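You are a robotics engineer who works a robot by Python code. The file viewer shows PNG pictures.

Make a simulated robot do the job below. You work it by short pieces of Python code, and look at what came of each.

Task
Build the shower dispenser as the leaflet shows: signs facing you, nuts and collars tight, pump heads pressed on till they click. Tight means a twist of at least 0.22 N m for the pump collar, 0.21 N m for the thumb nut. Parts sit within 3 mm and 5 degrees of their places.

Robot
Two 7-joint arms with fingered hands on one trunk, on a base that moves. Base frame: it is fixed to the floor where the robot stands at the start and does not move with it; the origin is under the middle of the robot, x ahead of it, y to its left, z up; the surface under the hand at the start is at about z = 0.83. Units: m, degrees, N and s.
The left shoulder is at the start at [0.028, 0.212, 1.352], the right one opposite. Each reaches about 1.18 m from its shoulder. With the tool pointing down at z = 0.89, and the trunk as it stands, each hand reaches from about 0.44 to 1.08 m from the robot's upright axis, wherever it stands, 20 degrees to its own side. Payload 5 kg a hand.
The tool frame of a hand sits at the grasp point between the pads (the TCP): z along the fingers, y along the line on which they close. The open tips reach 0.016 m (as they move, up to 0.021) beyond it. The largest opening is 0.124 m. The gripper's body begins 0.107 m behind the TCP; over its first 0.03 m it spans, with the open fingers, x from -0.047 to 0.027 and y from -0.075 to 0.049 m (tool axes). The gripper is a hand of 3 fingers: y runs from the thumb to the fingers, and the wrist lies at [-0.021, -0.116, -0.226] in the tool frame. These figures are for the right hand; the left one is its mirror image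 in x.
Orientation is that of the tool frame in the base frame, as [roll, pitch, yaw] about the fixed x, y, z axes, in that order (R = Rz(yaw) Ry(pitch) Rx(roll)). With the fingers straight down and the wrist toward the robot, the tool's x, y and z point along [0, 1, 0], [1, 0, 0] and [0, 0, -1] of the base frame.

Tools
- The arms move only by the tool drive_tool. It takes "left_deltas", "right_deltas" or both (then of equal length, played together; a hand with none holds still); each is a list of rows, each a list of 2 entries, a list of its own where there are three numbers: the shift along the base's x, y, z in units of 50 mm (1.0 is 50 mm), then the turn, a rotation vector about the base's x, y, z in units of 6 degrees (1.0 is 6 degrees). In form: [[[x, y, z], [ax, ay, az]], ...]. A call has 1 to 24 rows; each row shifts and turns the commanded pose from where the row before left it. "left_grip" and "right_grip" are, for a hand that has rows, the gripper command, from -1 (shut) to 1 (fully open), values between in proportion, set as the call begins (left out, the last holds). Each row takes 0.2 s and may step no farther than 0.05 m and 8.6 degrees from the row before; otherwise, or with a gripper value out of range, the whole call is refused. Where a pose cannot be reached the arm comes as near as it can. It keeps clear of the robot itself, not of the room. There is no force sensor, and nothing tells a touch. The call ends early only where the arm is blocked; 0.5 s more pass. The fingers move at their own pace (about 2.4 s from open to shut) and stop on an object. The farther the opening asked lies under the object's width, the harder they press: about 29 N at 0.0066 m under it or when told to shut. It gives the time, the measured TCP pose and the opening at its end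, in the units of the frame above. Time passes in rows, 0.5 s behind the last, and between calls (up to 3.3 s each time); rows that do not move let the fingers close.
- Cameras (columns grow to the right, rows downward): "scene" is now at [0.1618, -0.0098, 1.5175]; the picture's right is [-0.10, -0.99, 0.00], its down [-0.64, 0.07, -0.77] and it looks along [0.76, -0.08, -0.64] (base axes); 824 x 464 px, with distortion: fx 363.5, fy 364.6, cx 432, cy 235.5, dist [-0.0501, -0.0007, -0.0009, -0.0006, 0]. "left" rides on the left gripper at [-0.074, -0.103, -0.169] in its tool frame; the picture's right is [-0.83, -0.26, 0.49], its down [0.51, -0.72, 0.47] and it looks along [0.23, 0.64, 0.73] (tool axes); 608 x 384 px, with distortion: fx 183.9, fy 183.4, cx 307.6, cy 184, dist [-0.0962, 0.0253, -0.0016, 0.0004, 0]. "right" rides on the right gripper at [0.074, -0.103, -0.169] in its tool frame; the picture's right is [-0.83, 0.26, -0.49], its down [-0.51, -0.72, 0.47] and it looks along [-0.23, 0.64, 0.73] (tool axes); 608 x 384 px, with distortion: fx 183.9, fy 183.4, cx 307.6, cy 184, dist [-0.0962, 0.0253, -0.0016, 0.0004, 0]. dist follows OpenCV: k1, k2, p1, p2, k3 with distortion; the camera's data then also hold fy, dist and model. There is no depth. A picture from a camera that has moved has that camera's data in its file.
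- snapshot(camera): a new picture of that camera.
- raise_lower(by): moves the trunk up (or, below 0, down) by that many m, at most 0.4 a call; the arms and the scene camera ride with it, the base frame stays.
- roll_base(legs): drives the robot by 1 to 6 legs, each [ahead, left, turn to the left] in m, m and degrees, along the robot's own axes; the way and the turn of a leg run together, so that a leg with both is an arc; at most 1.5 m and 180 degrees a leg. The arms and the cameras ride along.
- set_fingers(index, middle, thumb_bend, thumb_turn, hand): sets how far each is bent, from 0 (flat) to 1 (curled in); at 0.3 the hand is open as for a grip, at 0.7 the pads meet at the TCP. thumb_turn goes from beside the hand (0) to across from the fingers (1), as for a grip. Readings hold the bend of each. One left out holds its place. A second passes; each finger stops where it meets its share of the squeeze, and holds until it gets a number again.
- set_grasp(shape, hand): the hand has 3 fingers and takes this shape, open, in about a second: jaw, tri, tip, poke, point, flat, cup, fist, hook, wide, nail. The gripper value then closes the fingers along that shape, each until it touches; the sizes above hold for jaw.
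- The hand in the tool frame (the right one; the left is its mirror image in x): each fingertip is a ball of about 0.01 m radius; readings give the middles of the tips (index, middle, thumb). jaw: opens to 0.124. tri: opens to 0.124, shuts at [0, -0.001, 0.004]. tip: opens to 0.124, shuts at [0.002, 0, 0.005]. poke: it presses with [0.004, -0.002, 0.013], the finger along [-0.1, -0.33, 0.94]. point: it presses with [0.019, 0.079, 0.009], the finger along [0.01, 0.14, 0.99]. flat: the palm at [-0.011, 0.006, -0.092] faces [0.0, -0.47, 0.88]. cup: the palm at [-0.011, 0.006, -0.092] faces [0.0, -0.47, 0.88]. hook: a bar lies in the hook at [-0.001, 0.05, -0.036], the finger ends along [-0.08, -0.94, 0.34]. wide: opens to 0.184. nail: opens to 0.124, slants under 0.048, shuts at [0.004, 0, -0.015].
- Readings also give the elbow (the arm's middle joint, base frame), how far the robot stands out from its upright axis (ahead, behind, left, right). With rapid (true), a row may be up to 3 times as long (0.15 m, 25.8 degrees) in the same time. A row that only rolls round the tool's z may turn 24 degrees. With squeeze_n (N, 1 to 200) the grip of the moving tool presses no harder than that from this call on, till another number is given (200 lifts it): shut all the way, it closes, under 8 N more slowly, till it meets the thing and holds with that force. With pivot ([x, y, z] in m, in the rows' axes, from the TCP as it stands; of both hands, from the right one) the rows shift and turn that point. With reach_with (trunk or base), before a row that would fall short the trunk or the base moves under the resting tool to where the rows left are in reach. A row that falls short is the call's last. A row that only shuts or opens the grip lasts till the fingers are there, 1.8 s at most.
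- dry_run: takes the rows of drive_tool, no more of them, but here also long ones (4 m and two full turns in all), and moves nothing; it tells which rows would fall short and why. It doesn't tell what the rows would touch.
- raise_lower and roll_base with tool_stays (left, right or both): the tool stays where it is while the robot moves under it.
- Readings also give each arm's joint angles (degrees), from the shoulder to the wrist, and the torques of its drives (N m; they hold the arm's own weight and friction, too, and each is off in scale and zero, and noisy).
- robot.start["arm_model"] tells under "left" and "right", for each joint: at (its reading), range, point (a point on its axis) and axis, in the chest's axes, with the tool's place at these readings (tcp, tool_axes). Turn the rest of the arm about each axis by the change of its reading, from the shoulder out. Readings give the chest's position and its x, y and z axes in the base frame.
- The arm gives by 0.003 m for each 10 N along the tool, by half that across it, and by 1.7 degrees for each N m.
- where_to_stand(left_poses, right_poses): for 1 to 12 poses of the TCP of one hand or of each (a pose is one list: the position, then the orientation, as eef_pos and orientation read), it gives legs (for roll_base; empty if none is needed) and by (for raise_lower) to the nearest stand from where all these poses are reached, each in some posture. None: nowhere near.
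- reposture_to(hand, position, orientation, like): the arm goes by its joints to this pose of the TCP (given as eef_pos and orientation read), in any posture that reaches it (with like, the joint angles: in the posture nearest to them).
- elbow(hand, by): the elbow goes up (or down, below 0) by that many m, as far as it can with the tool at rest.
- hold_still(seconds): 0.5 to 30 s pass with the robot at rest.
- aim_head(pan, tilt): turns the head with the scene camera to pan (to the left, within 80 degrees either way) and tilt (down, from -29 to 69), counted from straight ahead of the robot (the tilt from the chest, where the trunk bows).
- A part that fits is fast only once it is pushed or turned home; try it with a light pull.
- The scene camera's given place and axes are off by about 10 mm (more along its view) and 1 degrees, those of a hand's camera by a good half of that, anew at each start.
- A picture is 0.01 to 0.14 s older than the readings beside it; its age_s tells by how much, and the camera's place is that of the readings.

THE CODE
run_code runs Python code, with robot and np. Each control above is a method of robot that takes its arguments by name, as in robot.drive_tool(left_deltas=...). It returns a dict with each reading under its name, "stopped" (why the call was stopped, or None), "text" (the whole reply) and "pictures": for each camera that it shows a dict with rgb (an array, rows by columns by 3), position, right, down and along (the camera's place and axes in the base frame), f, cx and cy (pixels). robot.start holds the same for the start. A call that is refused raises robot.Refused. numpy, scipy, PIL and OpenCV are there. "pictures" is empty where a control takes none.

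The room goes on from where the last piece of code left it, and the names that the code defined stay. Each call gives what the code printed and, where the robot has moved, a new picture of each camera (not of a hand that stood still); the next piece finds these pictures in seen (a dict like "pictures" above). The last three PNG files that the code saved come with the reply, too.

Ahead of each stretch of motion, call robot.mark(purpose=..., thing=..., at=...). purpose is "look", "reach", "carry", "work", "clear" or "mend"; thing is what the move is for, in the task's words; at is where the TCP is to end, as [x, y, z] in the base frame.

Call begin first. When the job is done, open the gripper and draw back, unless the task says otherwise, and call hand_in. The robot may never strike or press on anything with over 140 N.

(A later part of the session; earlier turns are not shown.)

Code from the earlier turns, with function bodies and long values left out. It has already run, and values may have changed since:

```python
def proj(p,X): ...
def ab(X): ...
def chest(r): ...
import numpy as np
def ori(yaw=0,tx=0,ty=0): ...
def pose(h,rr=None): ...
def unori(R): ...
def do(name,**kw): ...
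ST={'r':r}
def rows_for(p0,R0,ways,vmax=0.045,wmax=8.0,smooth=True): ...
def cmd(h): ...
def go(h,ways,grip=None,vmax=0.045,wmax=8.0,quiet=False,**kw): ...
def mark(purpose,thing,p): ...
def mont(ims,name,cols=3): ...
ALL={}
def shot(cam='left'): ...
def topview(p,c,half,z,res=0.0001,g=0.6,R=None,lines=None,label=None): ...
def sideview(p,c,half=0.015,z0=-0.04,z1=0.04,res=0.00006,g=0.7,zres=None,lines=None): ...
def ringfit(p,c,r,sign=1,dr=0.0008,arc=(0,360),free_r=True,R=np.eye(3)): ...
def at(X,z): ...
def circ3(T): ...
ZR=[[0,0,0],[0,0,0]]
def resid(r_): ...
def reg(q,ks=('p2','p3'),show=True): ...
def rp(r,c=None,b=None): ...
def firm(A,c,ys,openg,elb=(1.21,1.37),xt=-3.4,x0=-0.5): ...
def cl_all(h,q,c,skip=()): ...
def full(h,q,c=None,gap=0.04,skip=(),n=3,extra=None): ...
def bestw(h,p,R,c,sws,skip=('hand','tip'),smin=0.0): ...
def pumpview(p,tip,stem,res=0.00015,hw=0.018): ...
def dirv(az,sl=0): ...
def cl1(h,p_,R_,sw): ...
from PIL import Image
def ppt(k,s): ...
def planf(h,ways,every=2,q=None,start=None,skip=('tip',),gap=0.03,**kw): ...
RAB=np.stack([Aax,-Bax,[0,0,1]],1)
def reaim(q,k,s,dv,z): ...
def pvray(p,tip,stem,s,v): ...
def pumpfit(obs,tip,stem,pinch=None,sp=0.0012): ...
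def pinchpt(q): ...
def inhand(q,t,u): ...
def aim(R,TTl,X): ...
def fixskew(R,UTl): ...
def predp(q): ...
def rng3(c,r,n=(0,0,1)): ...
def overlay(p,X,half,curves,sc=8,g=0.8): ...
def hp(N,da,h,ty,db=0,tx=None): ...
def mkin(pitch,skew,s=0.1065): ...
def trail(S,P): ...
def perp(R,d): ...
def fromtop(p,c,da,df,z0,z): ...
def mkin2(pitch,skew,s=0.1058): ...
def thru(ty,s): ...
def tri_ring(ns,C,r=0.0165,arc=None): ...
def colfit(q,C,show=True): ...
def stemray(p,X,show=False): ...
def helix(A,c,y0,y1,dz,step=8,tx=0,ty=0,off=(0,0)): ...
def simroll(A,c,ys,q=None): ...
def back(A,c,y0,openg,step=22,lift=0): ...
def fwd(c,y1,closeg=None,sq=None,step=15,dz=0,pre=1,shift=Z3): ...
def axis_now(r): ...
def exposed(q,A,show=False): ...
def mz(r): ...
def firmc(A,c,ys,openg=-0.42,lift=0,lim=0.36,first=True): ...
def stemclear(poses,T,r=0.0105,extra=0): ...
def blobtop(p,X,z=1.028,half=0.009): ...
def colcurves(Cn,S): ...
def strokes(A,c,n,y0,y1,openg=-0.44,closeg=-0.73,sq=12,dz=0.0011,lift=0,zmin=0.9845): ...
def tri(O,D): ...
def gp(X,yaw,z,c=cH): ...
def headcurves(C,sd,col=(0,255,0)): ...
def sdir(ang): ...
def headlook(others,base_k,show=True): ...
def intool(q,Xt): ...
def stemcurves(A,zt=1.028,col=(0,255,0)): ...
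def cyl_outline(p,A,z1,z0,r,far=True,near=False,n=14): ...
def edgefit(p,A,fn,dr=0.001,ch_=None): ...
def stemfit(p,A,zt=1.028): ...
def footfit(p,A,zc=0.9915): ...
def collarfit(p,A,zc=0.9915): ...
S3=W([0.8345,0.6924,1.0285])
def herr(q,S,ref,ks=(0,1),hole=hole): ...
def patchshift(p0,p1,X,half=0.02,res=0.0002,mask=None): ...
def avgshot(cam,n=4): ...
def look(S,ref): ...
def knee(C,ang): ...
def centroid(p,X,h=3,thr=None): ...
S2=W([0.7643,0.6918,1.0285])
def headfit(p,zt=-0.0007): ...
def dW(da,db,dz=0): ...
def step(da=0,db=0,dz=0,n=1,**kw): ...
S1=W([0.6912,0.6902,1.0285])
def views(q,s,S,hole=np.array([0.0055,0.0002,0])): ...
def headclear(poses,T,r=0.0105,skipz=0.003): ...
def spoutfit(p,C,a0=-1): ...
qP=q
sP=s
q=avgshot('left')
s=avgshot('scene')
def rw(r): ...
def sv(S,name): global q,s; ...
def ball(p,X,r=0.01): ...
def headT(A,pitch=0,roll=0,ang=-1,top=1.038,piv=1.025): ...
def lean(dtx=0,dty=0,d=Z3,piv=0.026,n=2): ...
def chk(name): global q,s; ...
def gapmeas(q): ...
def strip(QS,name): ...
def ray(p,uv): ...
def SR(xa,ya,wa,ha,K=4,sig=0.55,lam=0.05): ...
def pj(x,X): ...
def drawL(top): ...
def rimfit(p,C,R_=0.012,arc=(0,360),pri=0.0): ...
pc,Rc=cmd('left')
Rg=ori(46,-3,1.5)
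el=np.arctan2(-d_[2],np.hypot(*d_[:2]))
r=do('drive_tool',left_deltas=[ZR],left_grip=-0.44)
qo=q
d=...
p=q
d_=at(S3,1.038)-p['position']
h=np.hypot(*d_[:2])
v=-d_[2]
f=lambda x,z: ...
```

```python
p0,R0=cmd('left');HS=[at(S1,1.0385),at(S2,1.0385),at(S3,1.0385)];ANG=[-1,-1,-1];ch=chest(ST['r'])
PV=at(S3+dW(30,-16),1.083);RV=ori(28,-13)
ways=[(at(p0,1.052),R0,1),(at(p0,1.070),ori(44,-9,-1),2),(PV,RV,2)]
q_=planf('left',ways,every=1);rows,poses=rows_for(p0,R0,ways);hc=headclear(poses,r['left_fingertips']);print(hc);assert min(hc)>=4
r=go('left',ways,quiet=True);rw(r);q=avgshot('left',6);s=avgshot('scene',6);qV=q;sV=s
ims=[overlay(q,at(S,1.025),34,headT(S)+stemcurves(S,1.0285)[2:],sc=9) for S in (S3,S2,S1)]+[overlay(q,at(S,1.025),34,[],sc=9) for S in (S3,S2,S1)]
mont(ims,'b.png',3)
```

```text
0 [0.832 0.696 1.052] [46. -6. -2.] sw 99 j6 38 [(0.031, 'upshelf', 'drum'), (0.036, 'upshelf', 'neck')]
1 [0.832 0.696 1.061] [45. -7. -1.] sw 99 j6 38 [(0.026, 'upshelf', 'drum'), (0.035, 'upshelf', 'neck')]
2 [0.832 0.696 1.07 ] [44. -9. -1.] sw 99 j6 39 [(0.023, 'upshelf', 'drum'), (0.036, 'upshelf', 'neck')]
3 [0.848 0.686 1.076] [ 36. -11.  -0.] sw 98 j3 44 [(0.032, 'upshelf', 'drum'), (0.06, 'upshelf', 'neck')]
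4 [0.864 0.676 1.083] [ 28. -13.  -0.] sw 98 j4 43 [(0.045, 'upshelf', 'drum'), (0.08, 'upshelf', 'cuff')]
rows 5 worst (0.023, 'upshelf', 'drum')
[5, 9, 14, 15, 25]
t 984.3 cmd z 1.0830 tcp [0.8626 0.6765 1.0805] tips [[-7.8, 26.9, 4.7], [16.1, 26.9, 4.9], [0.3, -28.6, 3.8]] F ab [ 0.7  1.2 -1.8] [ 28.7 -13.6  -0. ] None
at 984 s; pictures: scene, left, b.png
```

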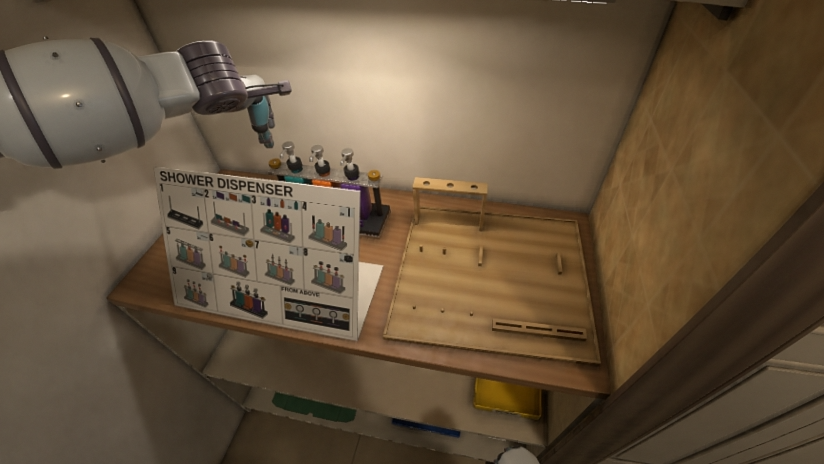

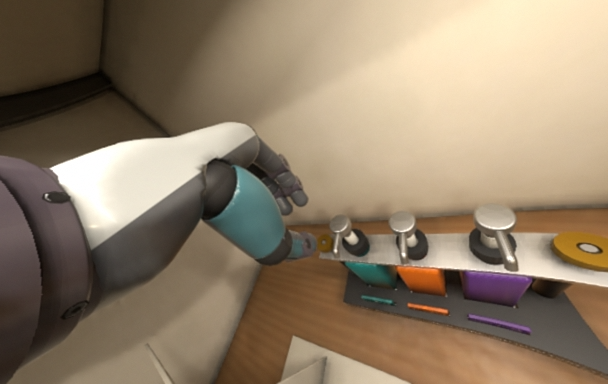

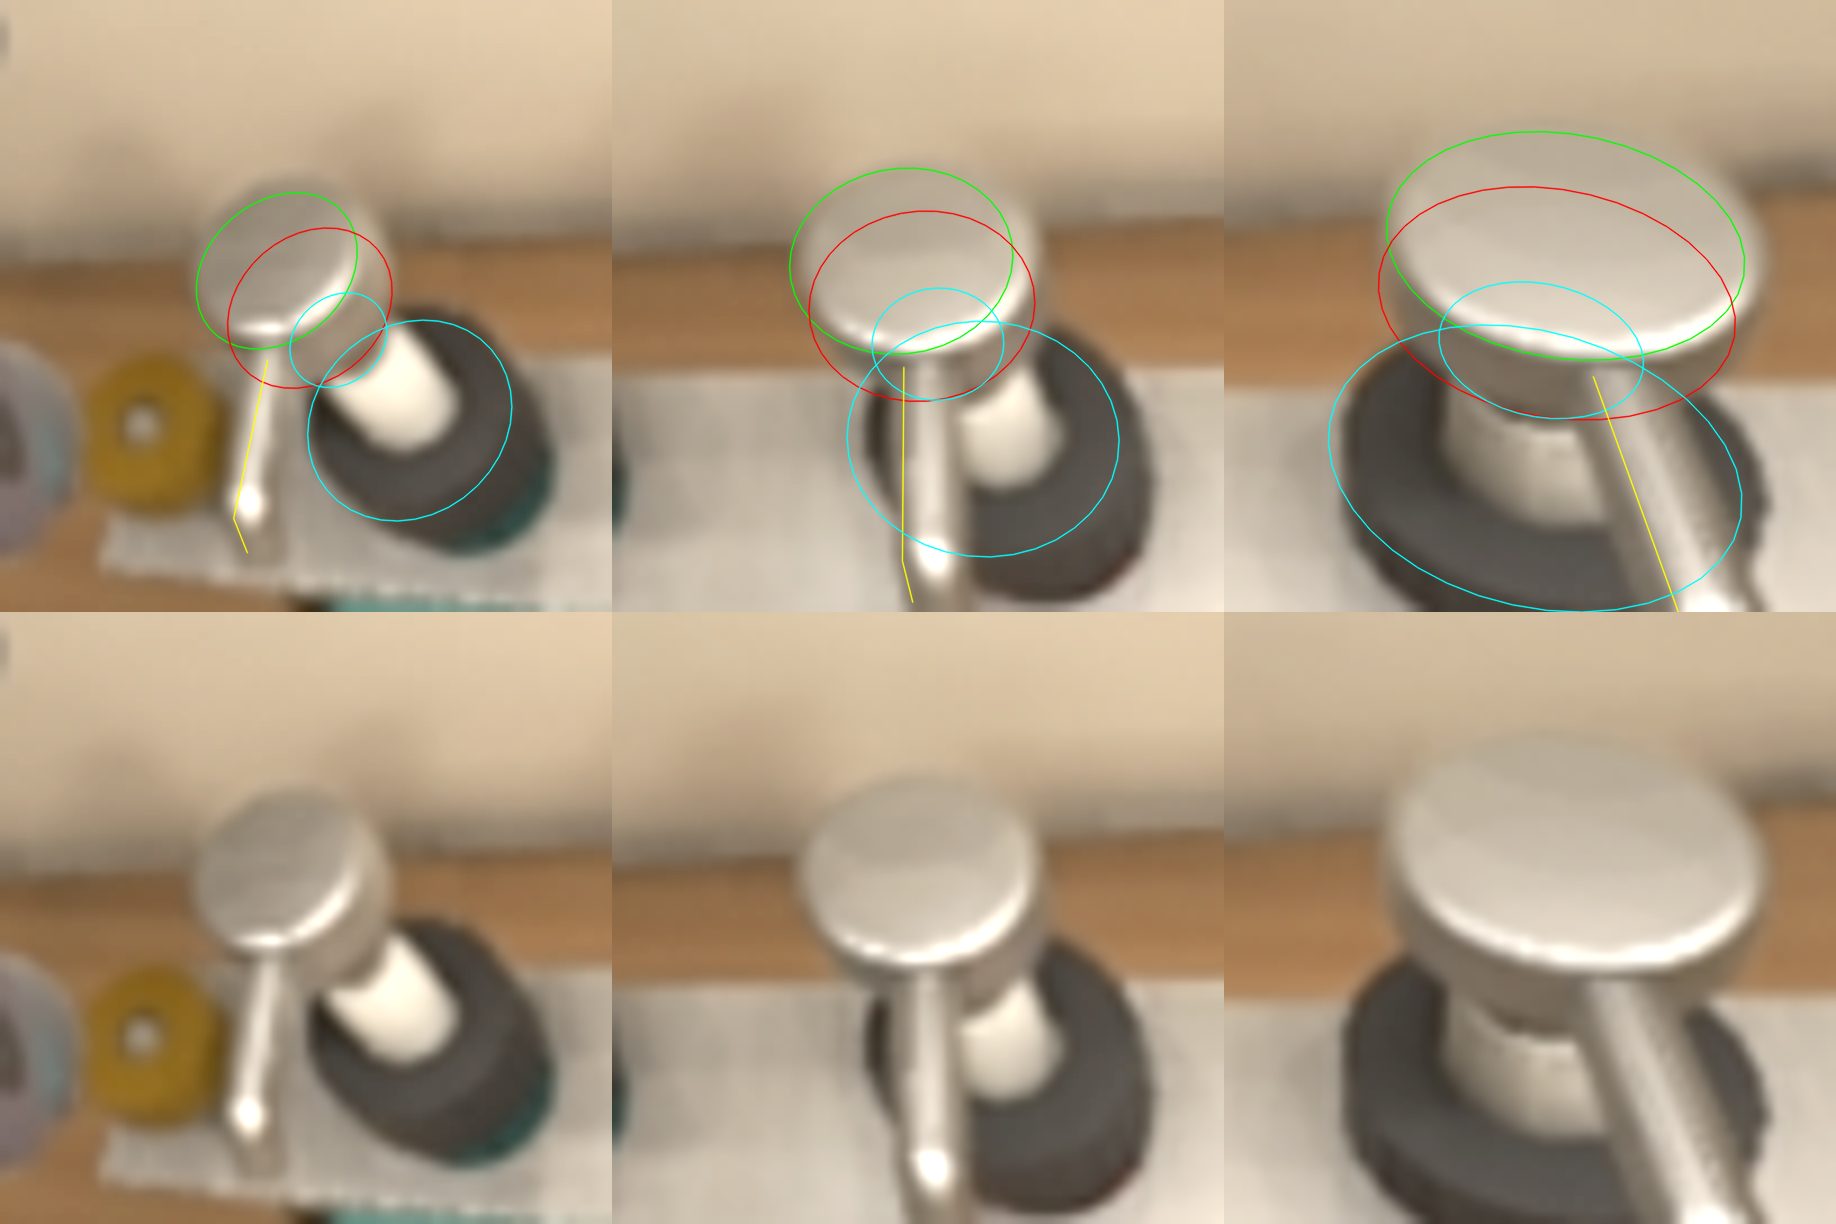

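```python
ims=[];ims2=[];AX=[]
for S in (S3,S2,S1):
    c=collarfit(qV,S);A=c[0];AX.append(A);print('collar',ab(A).round(4),round(c[1],2),round(c[2],2))
    ims.append(topview(qV,at(A,1.0355)+dW(0,-15),(0.022,0.034),1.0355,res=0.0001,R=RAB,lines=[[at(A,1.0355),at(A+sdir(-1)*0.04,1.0355)]]))
    ims2.append(overlay(qV,at(A,1.025)+dW(0,-8),{0:24,1:29,2:42}[len(ims)-1],headT(A)+stemcurves(A,1.0285)[2:],sc={0:12,1:10,2:7}[len(ims)-1]))
mont(ims,'a.png',3);mont(ims2,'c.png',3)
```

```text
collar [0.8351 0.6948 0.9915] 0.29 0.29
collar [0.7615 0.69   0.9915] 0.63 0.47
collar [0.6902 0.6884 0.9915] 0.53 0.59
at 984 s; pictures: a.png, c.png
```

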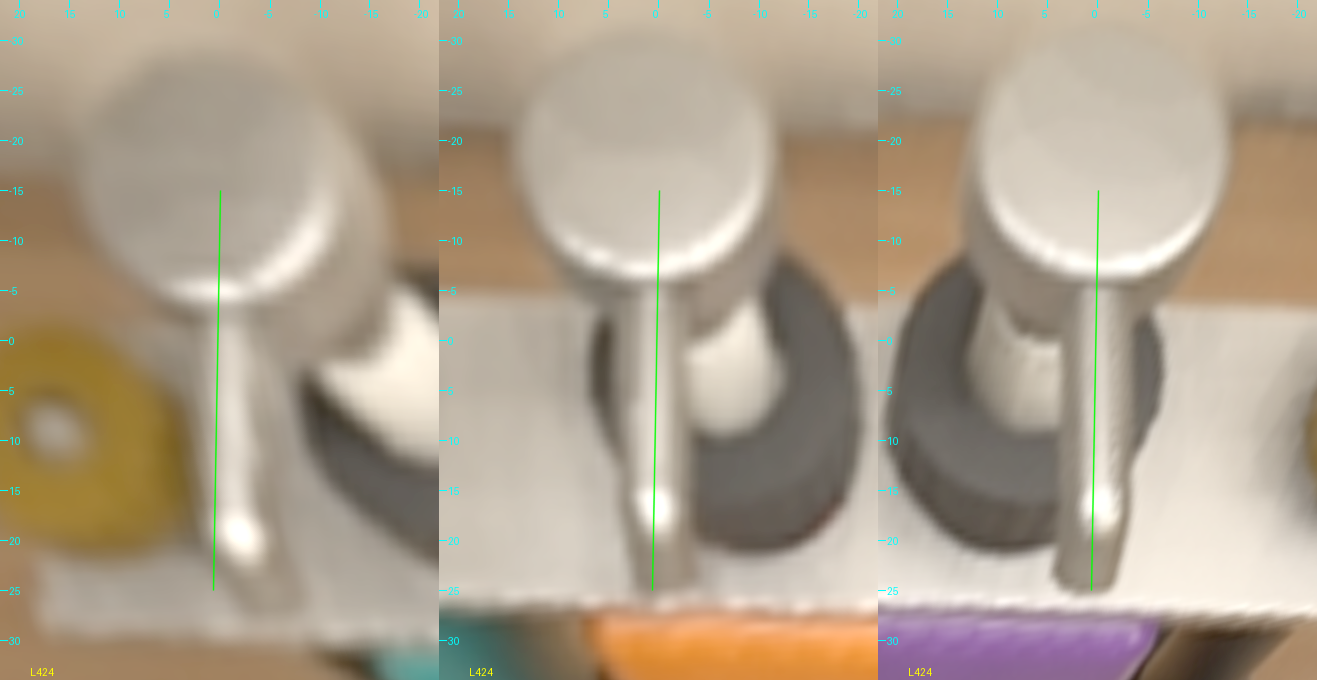

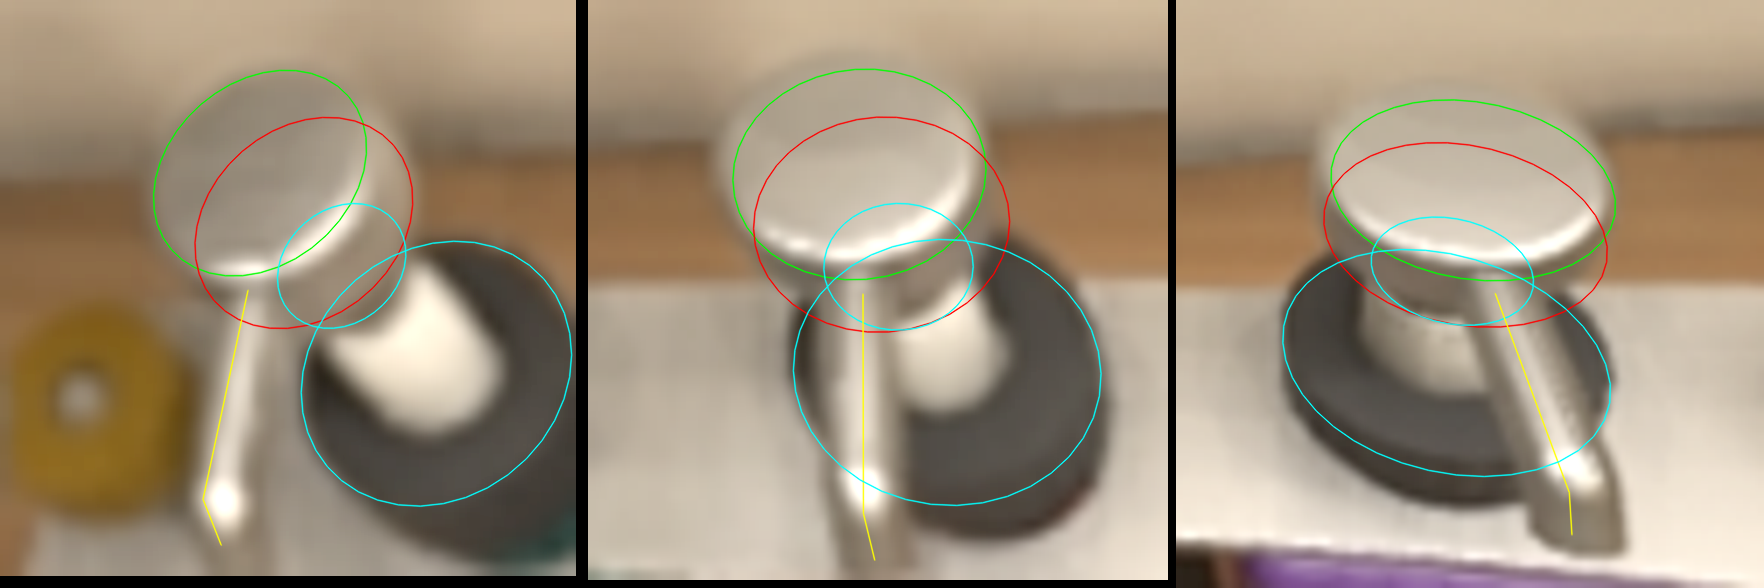

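```python
print(ab(qV['pose'][0]).round(4),ab(pose('left')[0]).round(4),[round(spoutfit(qV,ringfit(qV,at(A,1.038),0.0125,sign=0,dr=0.001,free_r=False)[0]),1) for A in AX])
p0,R0=cmd('left');cG=np.array([0.0046,0.0005,0.0045]);A3=S3+dW(2.0,2.0);Y3=49
ways=[(at(A3-ori(Y3)@cG,1.070),ori(44,-8),3),(at(A3-ori(Y3)@cG,1.057),ori(Y3,-2),1),(at(A3-ori(Y3)@cG,1.0405),ori(Y3,0),2)]
q_=planf('left',ways,every=9);rows,poses=rows_for(p0,R0,ways);hc=headclear(poses,r['left_fingertips']);print(hc);assert min(hc)>=3
mark('mend','pump head',at(A3,1.038))
r=go('left',ways,quiet=True);rp(r);b0=resid(r);q=avgshot('left');zt=q['pose'][0][2]-1.038;print(zt,headfit(q,zt)[1:])
p=q;d_=at(S3,1.038)-p['position'];h=np.hypot(*d_[:2]);v=-d_[2];f=lambda x,z:(1.038+v)-(v-z)*h/(h+x)-1.02;print('near %.1f far %.1f foot %.1f'%(1000*f(-0.012,-0.0005),1000*f(0.0122,-0.0005),1000*f(-0.007,-0.0465)))
mont([sideview(ALL[n],at(S3,1.02),half=0.022,z0=-0.045,z1=0.042,res=0.00011,zres=0.00011) for n in (q['name'],'L342')],'b.png',2)
```

```text
[0.8619 0.6765 1.081 ] [0.8626 0.6765 1.0805] [np.float64(-1.4), np.float64(-1.1), np.float64(0.4)]
0 [0.854 0.683 1.079] [ 33. -11.   0.] sw 98 j3 44 [(0.035, 'upshelf', 'drum'), (0.068, 'upshelf', 'neck')]
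5 [0.833 0.698 1.04 ] [49.  0. -0.] sw 98 j6 39 [(0.031, 'upshelf', 'drum'), (0.032, 'upshelf', 'neck')]
rows 6 worst (0.018, 'upshelf', 'drum')
[18, 15, 14, 7, 4, 4]
t 986.0 yaw 50 tips x [-7.8 16.1  0.3] y [ 26.9  26.9 -28.6] (array([4.1, 0.3]), 29.2) z 1.0390 off [-2.2 -2.2 -1.5] | F tool [-0.1 -0.  -0.3] Mz cw 0.10 +-0.08 chi 3.0 elb 1.35
0.0002150134976892648 (array([6.1, 1.1, 0.2]), np.float64(0.47))
near 1.6 far 31.0 foot -40.0
at 986 s; pictures: scene, left, b.png
```

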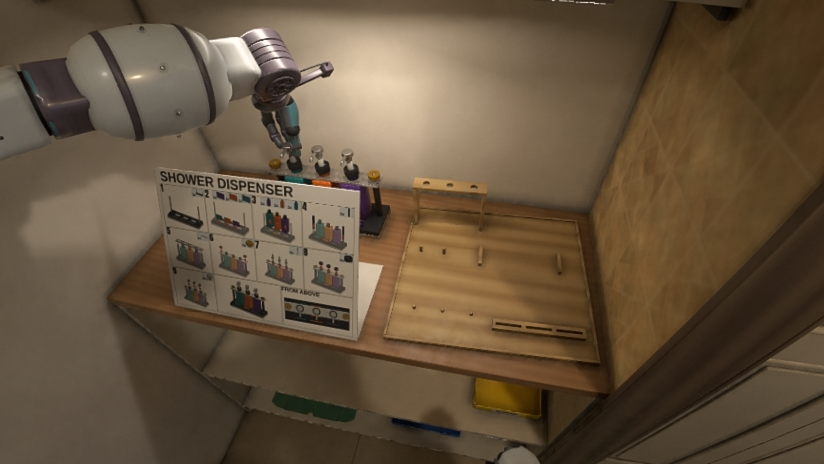

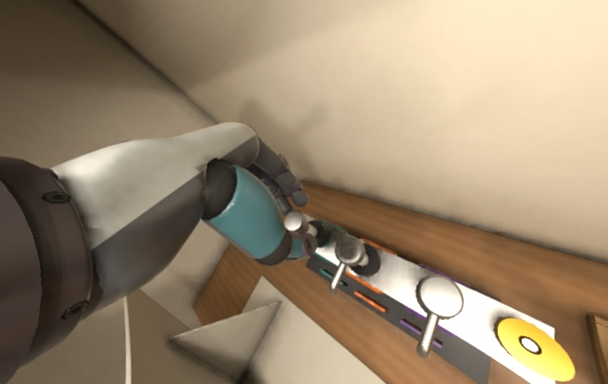

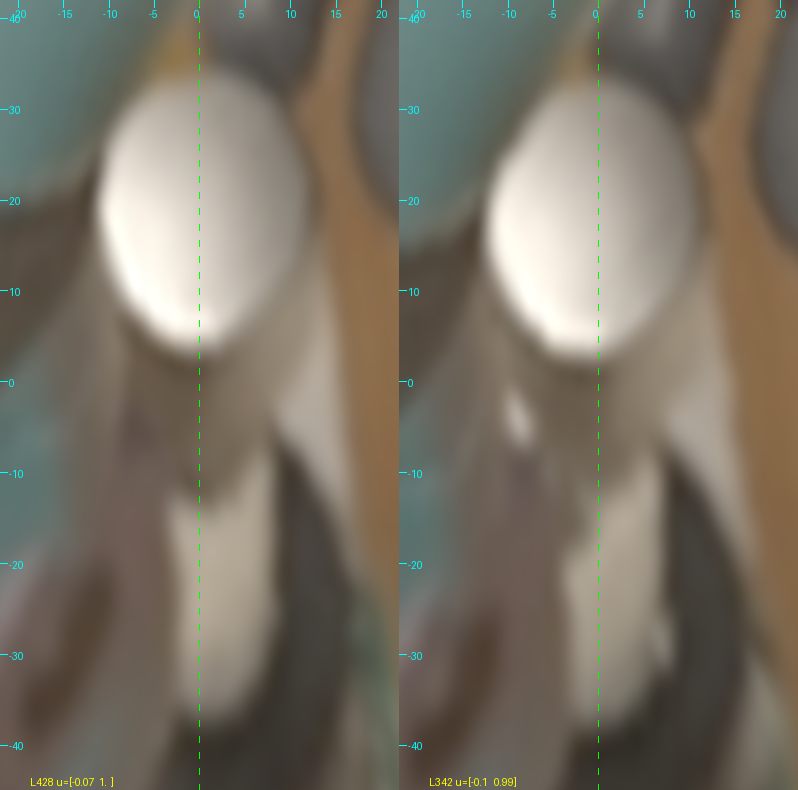

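```python
A_p=collarfit(qP,S3)[0];print(ab(A_p).round(4))
ims=[topview(p,at(A,1.0355)+dW(0,-15),(0.016,0.032),1.0355,res=0.00009,R=RAB,g=1.3,lines=[[at(A,1.0355)+dW(k,0),at(A+sdir(-1)*0.04,1.0355)+dW(k,0)] for k in (-6,6)]) for p,A in ((qP,A_p),(qV,AX[0]))]
ims+=[sideview(p,at(S3,1.02),half=0.03,z0=-0.036,z1=0.032,res=0.0001,zres=0.0001,g=1.6) for p in (sP,sV)]
mont(ims,'a.png',4)
```

```text
[0.8378 0.6943 0.9915]
at 986 s; pictures: none, as the robot has not moved
```

```python
mont(ims,'c.png',2)
```

```text
at 986 s; pictures: c.png
```

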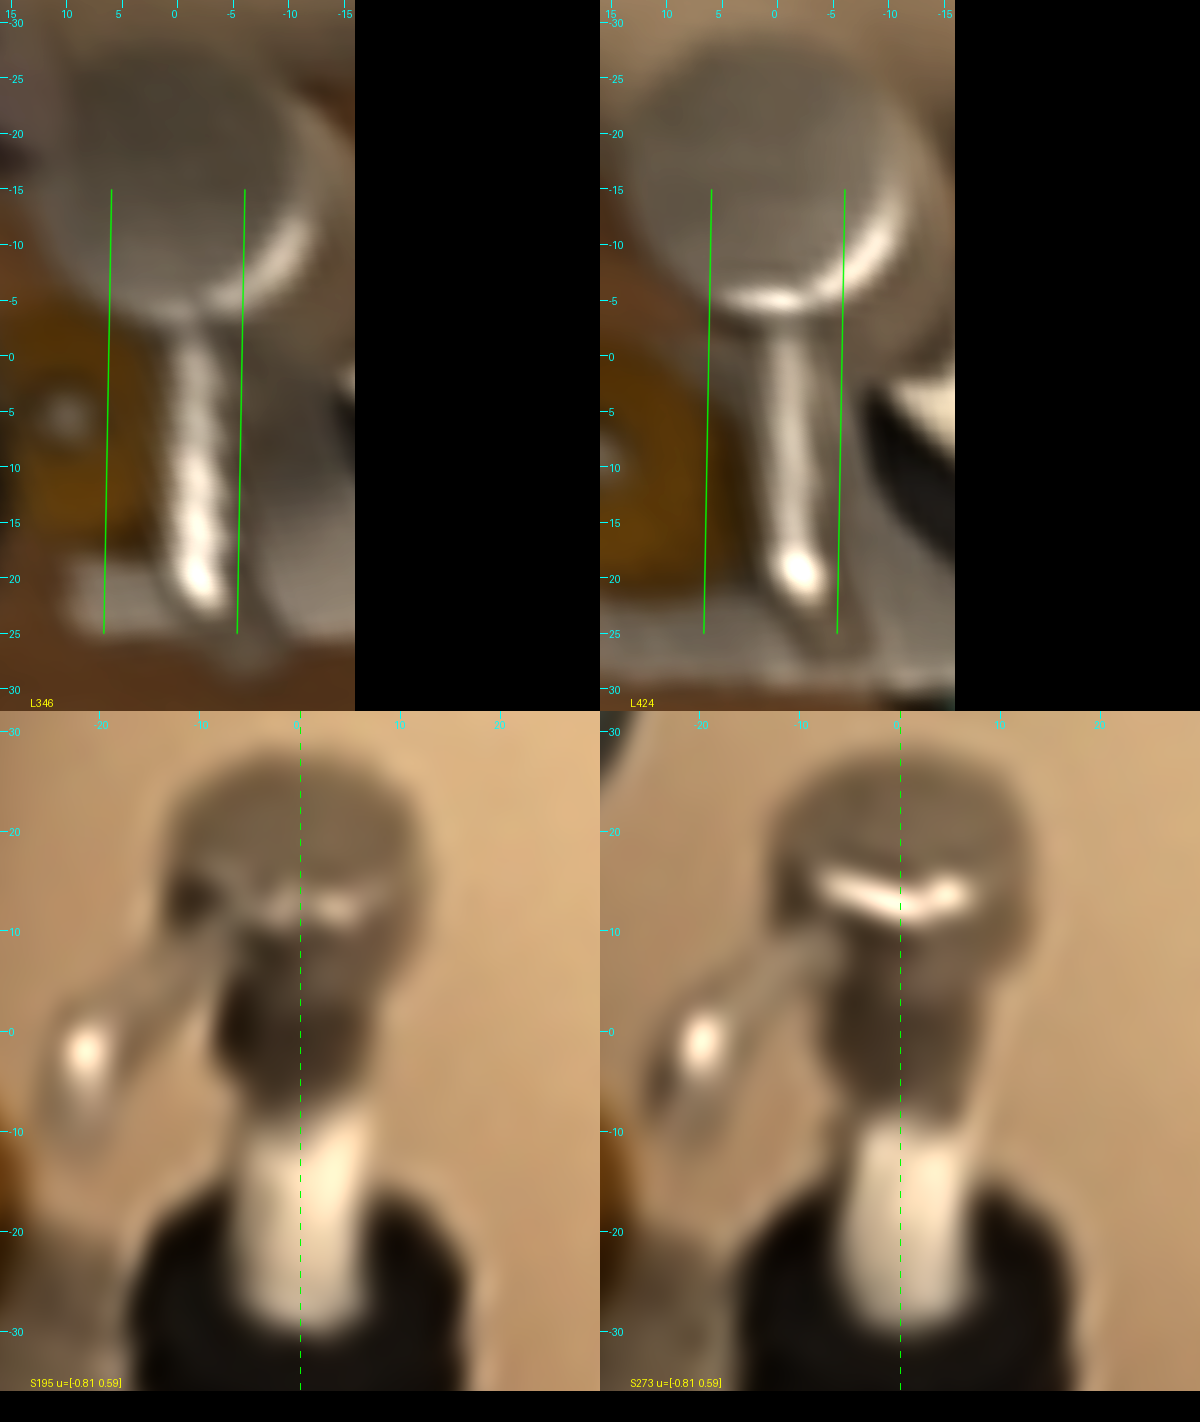

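```python
pc,Rc=cmd('left');cG=np.array([0.0055,0.0004,0.0045])
r=do('drive_tool',left_deltas=[ZR],left_grip=-0.88,squeeze_n=20);rp(r,b=b0);y0_=unori(pose('left')[1])[0]
mark('work','pump head',at(S3,1.036))
y=Y3-3.2;P=pc+Rc@cG-ori(y)@cG
r=go('left',[(P,ori(y),1),(at(P,1.029),ori(y),3)],quiet=True);rp(r,b=b0);print(y0_,unori(pose('left')[1]))
mark('clear','pump head',at(S3,1.08))
r=go('left',[(at(P,1.0385),ori(y),2)],quiet=True);rp(r,b=b0)
r=do('drive_tool',left_deltas=[ZR],left_grip=-0.44);rp(r,b=b0);q=avgshot('left');s=avgshot('scene',6)
p=q;d_=at(S3,1.038)-p['position'];h=np.hypot(*d_[:2]);v=-d_[2];f=lambda x,z:(1.038+v)-(v-z)*h/(h+x)-1.02;print('near %.1f far %.1f foot %.1f'%(1000*f(-0.012,-0.0005),1000*f(0.0122,-0.0005),1000*f(-0.007,-0.0465)))
mont([sideview(ALL[n],at(S3,1.02),half=0.022,z0=-0.045,z1=0.042,res=0.00012,zres=0.00012) for n in (q['name'],'L342')]+[sideview(p,at(S3,1.02),half=0.028,z0=-0.045,z1=0.042,res=0.00012,zres=0.00012,g=1.4) for p in (s,sP)],'b.png',4)
```

```text
t 987.2 yaw 50 tips x [-8.8 16.5  0.6] y [ 14.4  19.3 -18.1] (array([6.9, 1.3]), 20.4) z 1.0388 off [-2.3 -2.6 -1.7] | F tool [0.1 0.7 1.2] Mz cw -0.23 +-0.08 chi 0.9 elb 1.35
t 988.5 yaw 47 tips x [-9.2 15.7  0.1] y [ 15.2  18.3 -17.5] (array([5.1, 1.6]), 19.8) z 1.0364 off [-5.3 -2.   7.4] | F tool [ 0.4  0.7 17.6] Mz cw -0.15 +-0.08 chi 10.0 elb 1.35
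49.50314184468117 [46.5976 -0.7    -0.2   ]
t 989.3 yaw 47 tips x [-9.2 16.4  0.1] y [ 15.2  18.9 -17.5] (array([5.8, 1.8]), 20.1) z 1.0369 off [-1.5 -1.  -1.6] | F tool [-0.4  0.9  3.8] Mz cw -0.07 +-0.08 chi 5.3 elb 1.35
t 991.0 yaw 47 tips x [-7.5 15.7 -0.2] y [ 26.6  26.7 -28.1] (array([4.2, 0.3]), 28.8) z 1.0371 off [-3.4 -2.3 -1.4] | F tool [ 0.1 -0.1 -0.1] Mz cw 0.00 +-0.08 chi 4.9 elb 1.35
near 1.5 far 31.1 foot -40.0
at 991 s; pictures: scene, left, b.png
```

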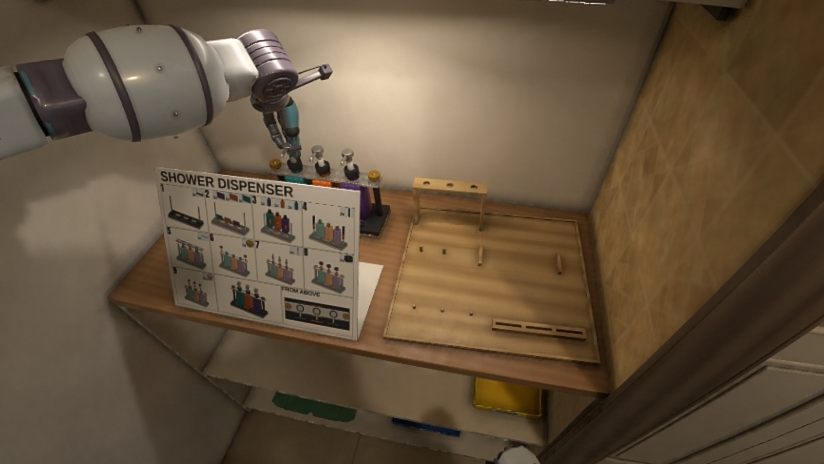

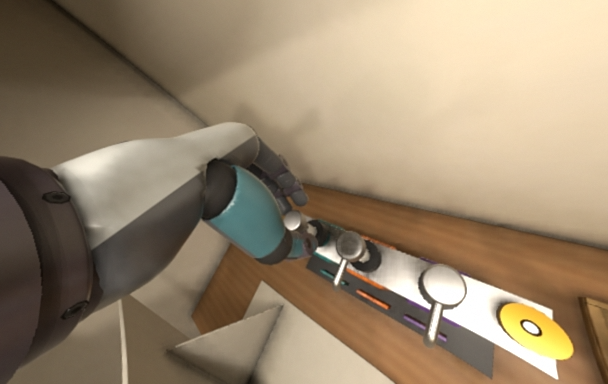

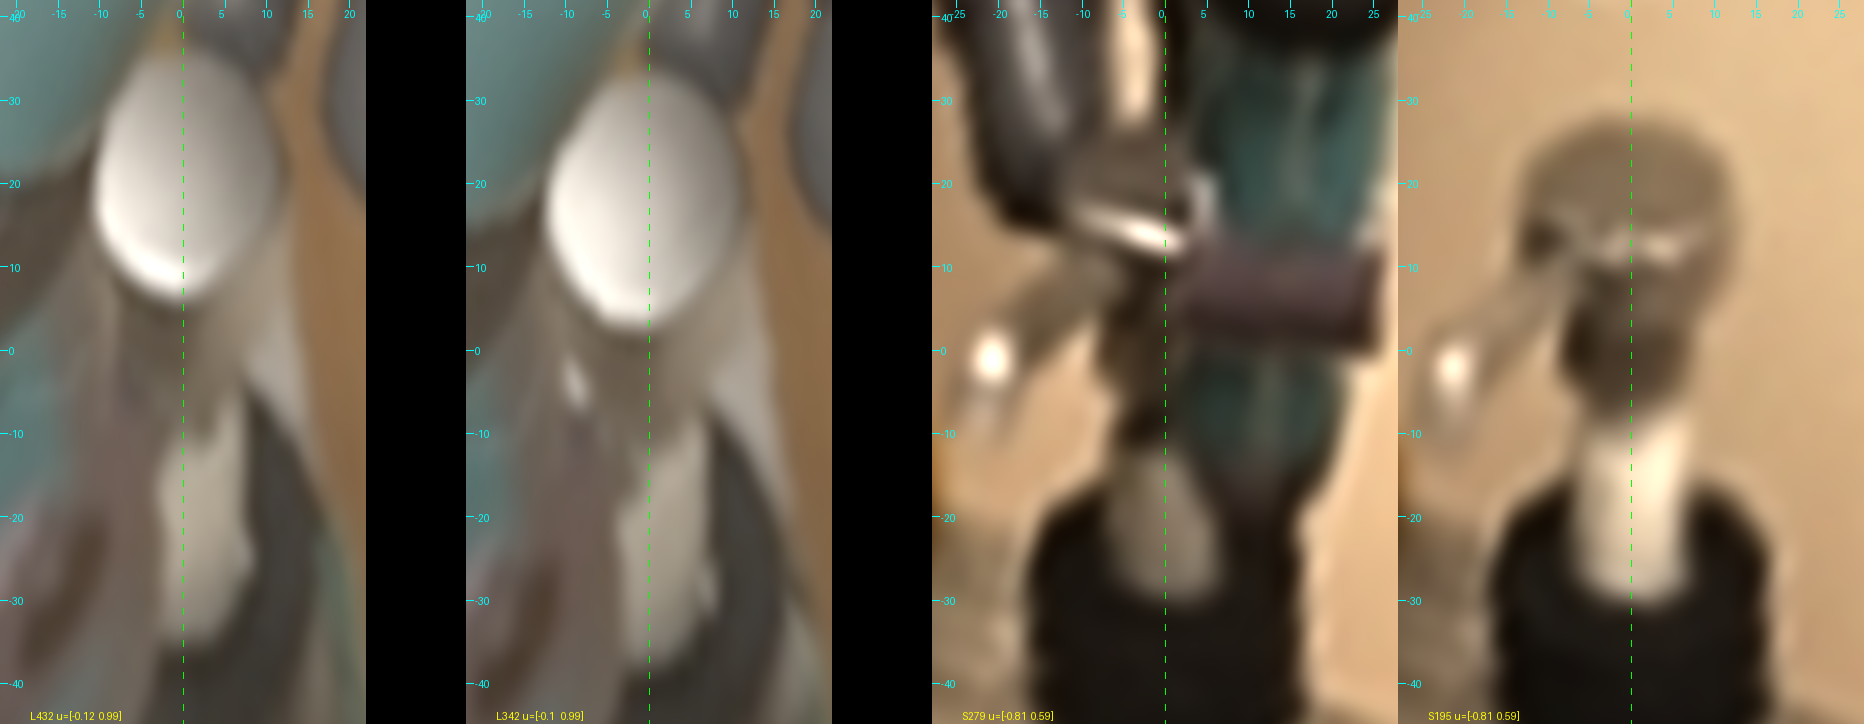

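```python
import inspect
p0,R0=cmd('left');print(ab(p0).round(4),unori(R0), p0)
print(S1,S2,S3)
r=ST['r'];print([k for k in r.keys()])
PV=at(S3+dW(30,-16),1.083);RV=ori(28,-13)
ways=[(at(p0,1.056),ori(45,-2),1),(at(p0,1.070),ori(42,-9),2),(PV,RV,2)]
qe=planf('left',ways,every=1)
print(r['text'][:2500])
```

```text
[0.8329 0.6973 1.0385] [45.8  0.  -0. ] [ 1.0798 -0.118   1.0385]
[ 0.958  -0.1907  1.0285] [ 1.0197 -0.1515  1.0285] [ 1.0784 -0.113   1.0285]
['stopped', 'text', 'clock', 'left_eef_pos', 'left_orientation', 'left_finger_gap', 'left_shape', 'left_bend', 'left_fingertips', 'left_joint angles', 'left_joint torques', 'left_elbow', 'right_eef_pos', 'right_orientation', 'right_finger_gap', 'right_shape', 'right_bend', 'right_fingertips', 'right_joint angles', 'right_joint torques', 'right_elbow', "left joints allow a turn about the tool's z of", 'trunk travel left (down, up)', 'robot x, y, heading', 'stands out', 'chest position', 'chest axes', 'head pan, tilt', 'pictures']
0 [0.833 0.697 1.056] [45. -2. -0.] sw 98 j6 40 [(0.019, 'upshelf', 'drum'), (0.024, 'upshelf', 'neck')]
1 [0.833 0.697 1.063] [44. -5.  0.] sw 98 j6 41 [(0.02, 'upshelf', 'drum'), (0.03, 'upshelf', 'neck')]
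2 [0.833 0.697 1.07 ] [42. -9.  0.] sw 98 j6 41 [(0.023, 'upshelf', 'drum'), (0.04, 'upshelf', 'neck')]
3 [0.849 0.687 1.076] [ 35. -11.   0.] sw 98 j3 44 [(0.033, 'upshelf', 'drum'), (0.062, 'upshelf', 'neck')]
4 [0.864 0.676 1.083] [ 28. -13.  -0.] sw 98 j4 43 [(0.045, 'upshelf', 'drum'), (0.08, 'upshelf', 'cuff')]
rows 5 worst (0.019, 'upshelf', 'drum')
clock: 991.0
left_eef_pos: [1.0757, -0.118, 1.0371]
left_orientation: [179.6, -0.1, 80.3]
left_finger_gap: 0.0334
left_shape: jaw
left_bend: [0.58, 0.59, 0.6, 1.0]
left_fingertips: [[-0.0075, 0.0266, 0.0054], [0.0157, 0.0267, 0.0047], [-0.0002, -0.0281, 0.004]]
left_joint angles: [103.9, 53.9, -101.4, 89.6, 52.1, -74.5, 87.9]
left_joint torques: [39.15, -3.41, 20.68, -0.12, -1.3, -0.21, 0.29]
left_elbow: [0.9174, 0.3552, 1.3477]
right_eef_pos: [0.3127, -0.0158, 0.6586]
right_orientation: [-175.0, 0.0, 58.7]
right_finger_gap: 0.0259
right_shape: jaw
right_bend: [0.62, 0.62, 0.62, 1.0]
right_fingertips: [[0.0076, 0.0214, 0.0056], [-0.0154, 0.0226, 0.0042], [-0.0012, -0.0228, 0.003]]
right_joint angles: [-13.8, 36.6, -32.3, 125.5, -3.1, -53.4, 28.7]
right_joint torques: [-1.87, 10.26, 4.28, 15.12, -0.18, 1.35, 0.17]
right_elbow: [-0.2086, 0.0847, 0.9852]
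left joints allow a turn about the tool's z of: [170.0, -130.0]
trunk travel left (down, up): [-0.534, 0.03]
robot x, y, heading: [0.2537, 0.2755, -52.9]
stands out: [0.871, 0.26, 0.664, 0.574]
chest position: [0.2584, 0.2677, 1.3551]
chest axes: [[0.587, -0.7753, -0.2333], [0.7973, 0.6036, 0.0], [0.1409, -0.186, 0.9724]]
head pan, tilt: [7.9, 48.0]
at 991 s; pictures: none, as the robot has not moved
```

```python
rows,poses=rows_for(p0,R0,ways)
T=r['left_fingertips']
print(headclear([(p0,R0)]+poses,T))
pm,Rm=pose('left');print(pm,unori(Rm),ab(pm))
off=pm-p0
print(headclear([(p+off,R) for p,R in [(p0,R0)]+poses],T))
fine=[(p0+off+np.array([0,0,z]),R0) for z in np.arange(0,0.02,0.003)]
print(headclear(fine,T))
print([ (ab(pm+Rm@np.array(t))-ab(S3)).round(4) for t in T])
s=shot('left');Image.fromarray(s['rgb']).resize((1216,768),Image.LANCZOS).save('cur.png')
```

```text
[3, 6, 9, 13, 15, 25]
[ 1.0757 -0.118   1.0371] [46.5993 -0.4    -0.1   ] [0.8295 0.695  1.0371]
[4, 7, 11, 15, 14, 22]
[4, 4, 4, 4, 4, 5, 6]
[array([0.0092, 0.0264, 0.0034]), array([0.0252, 0.0096, 0.0041]), array([-0.0256, -0.0165,  0.0044])]
at 991 s; pictures: cur.png
```

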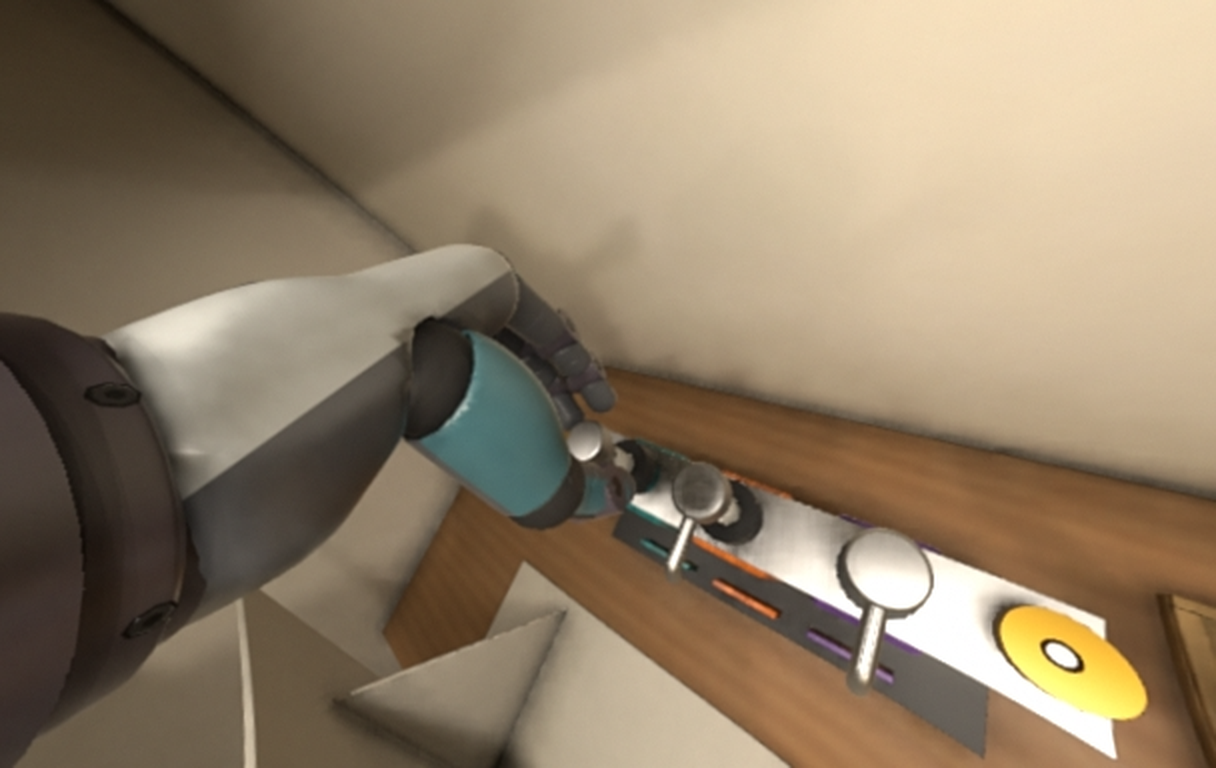

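```python
mark('clear','chrome head',PV)
r=go('left',ways)
qV2=avgshot('left');sV2=avgshot('scene')
Image.fromarray(qV2['rgb']).resize((1824,1152),Image.LANCZOS).save('qv2.png')
```

```text
t 992.4 stop None | left tcp [0.8632 0.6746 1.0825] ori [ 28.6 -13.5   0.1] gap 0.0331 sw 98 q [ 106.    65.  -102.8  101.3   38.5  -61.4   79.6] tq [33.24, -3.35, 21.79, -0.02, -1.31, 0.06, 0.43] (0.048, 'upshelf', 'wrist')
   err mm [-1.3 -1.8 -0.5] deg [-0.49  0.15  0.6 ]
at 992 s; pictures: scene, left, qv2.png
```

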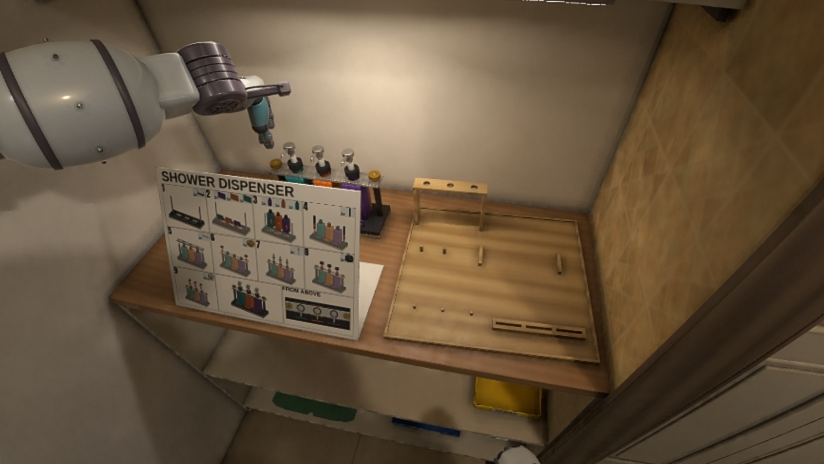

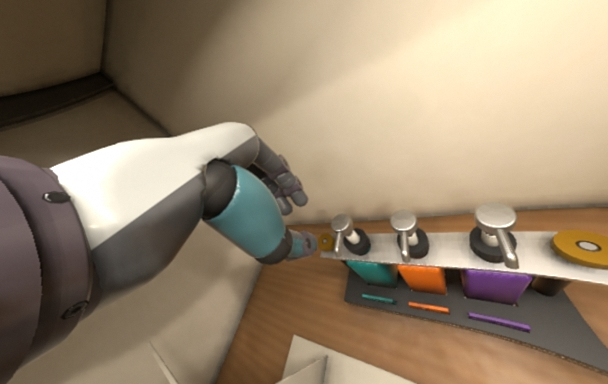

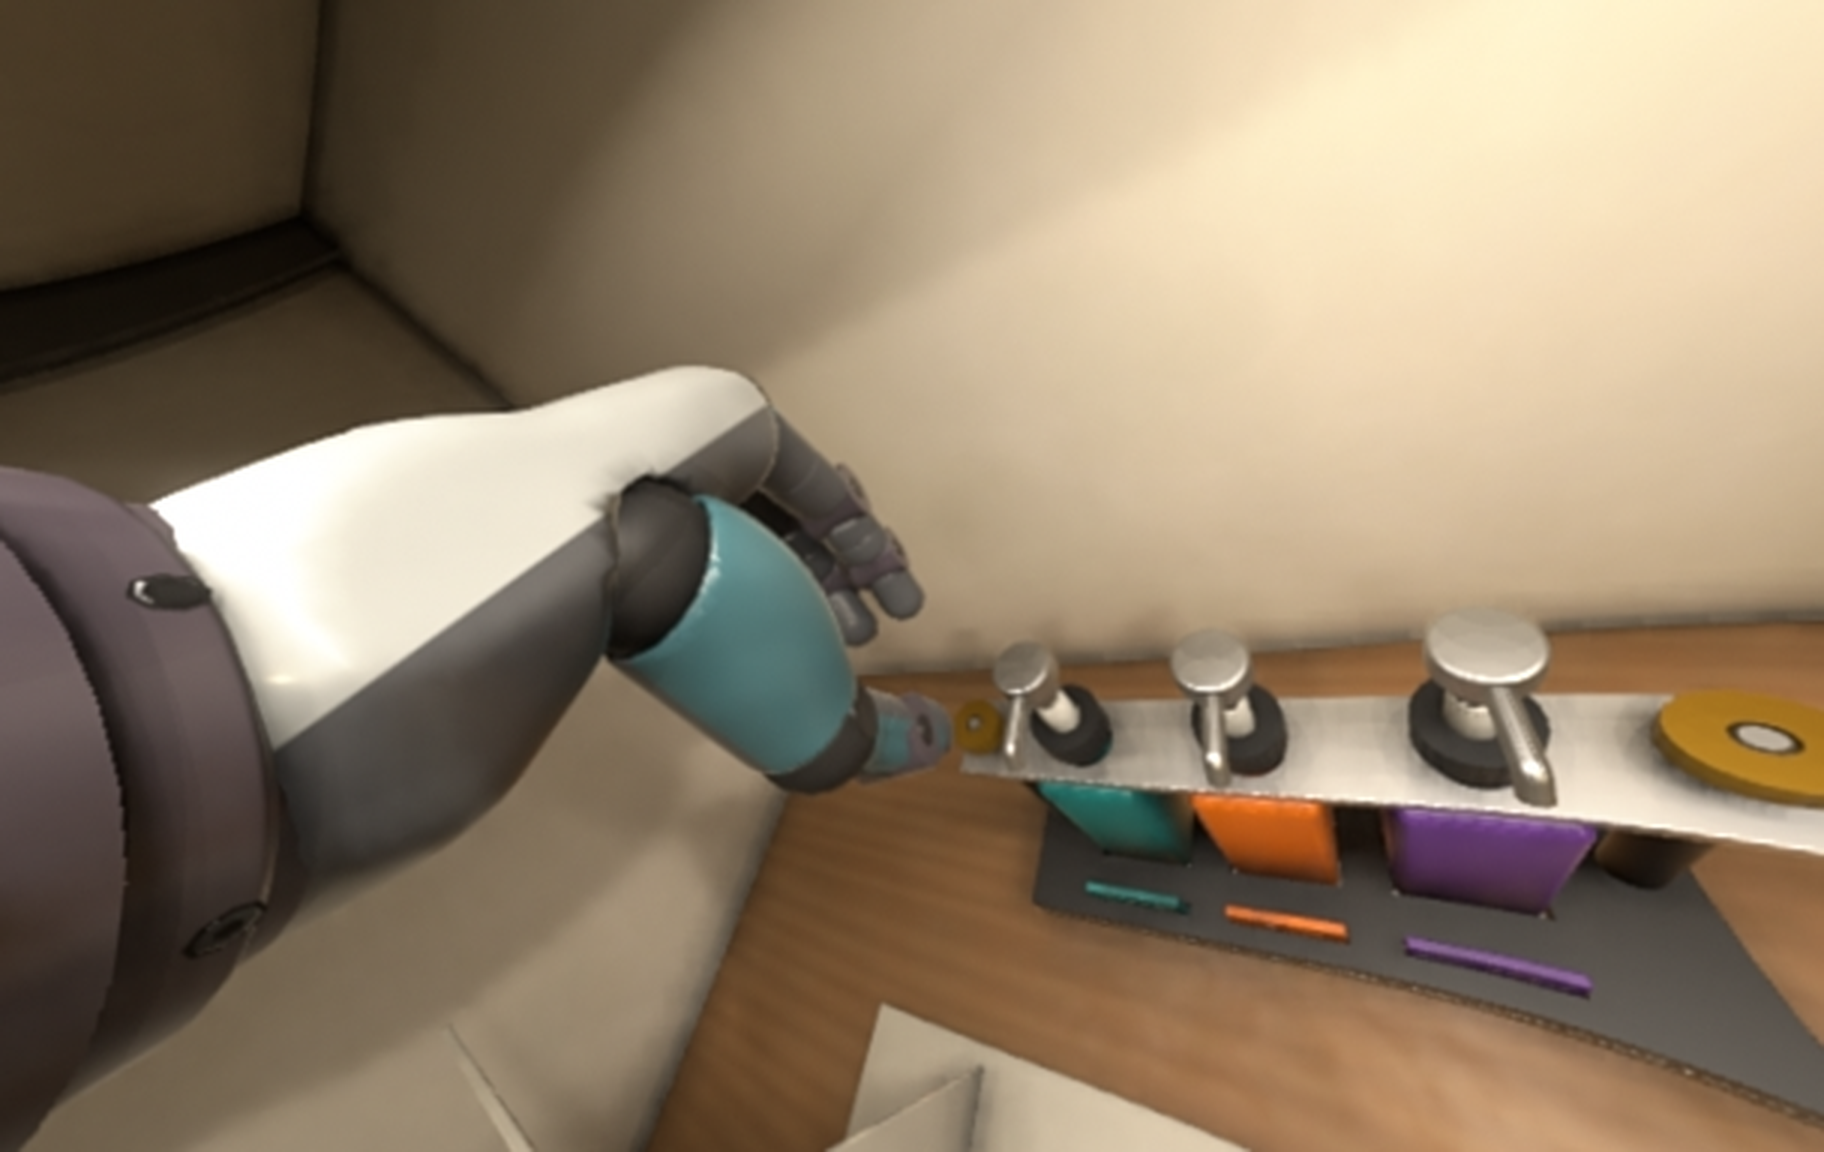

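```python
for n_,p in (('qP',qP),('qV',qV),('qV2',qV2)):
    print(n_,p['name'],ab(np.array(p['position'])).round(4))
```

```text
qP L346 [0.7005 0.6026 1.2126]
qV L424 [0.7276 0.588  1.2141]
qV2 L437 [0.7299 0.5861 1.2155]
at 992 s; pictures: none, as the robot has not moved
```

```python
ims=[];ims2=[];AX=[]
for S in (S3,S2,S1):
    X,dr,sc=collarfit(qV2,S);AX.append(X);print(ab(X).round(4),round(dr*1000,1),round(sc,2),'spout',round(spoutfit(qV2,at(X,1.038)),1))
    L=[([at(X,1.0355),at(X,1.0355)+sdir(a_)*0.045],c_) for a_,c_ in ((-1,(0,255,0)),(-6,(255,0,0)),(4,(255,0,0)))]
    ims.append(topview(qV2,X+sdir(-1)*0.014,(0.022,0.032),1.0355,lines=L))
    ims2.append(overlay(qV2,at(X,1.03)+sdir(-1)*0.012,36,headT(X),sc=8))
mont(ims,'tv.png',3);mont(ims2,'ov.png',3)
```

```text
[0.8358 0.6954 0.9915] 370.9 0.27 spout -0.6
[0.7625 0.691  0.9915] 597.4 0.49 spout -1.3
[0.691  0.6895 0.9915] 654.0 0.63 spout -0.2
at 992 s; pictures: tv.png, ov.png
```

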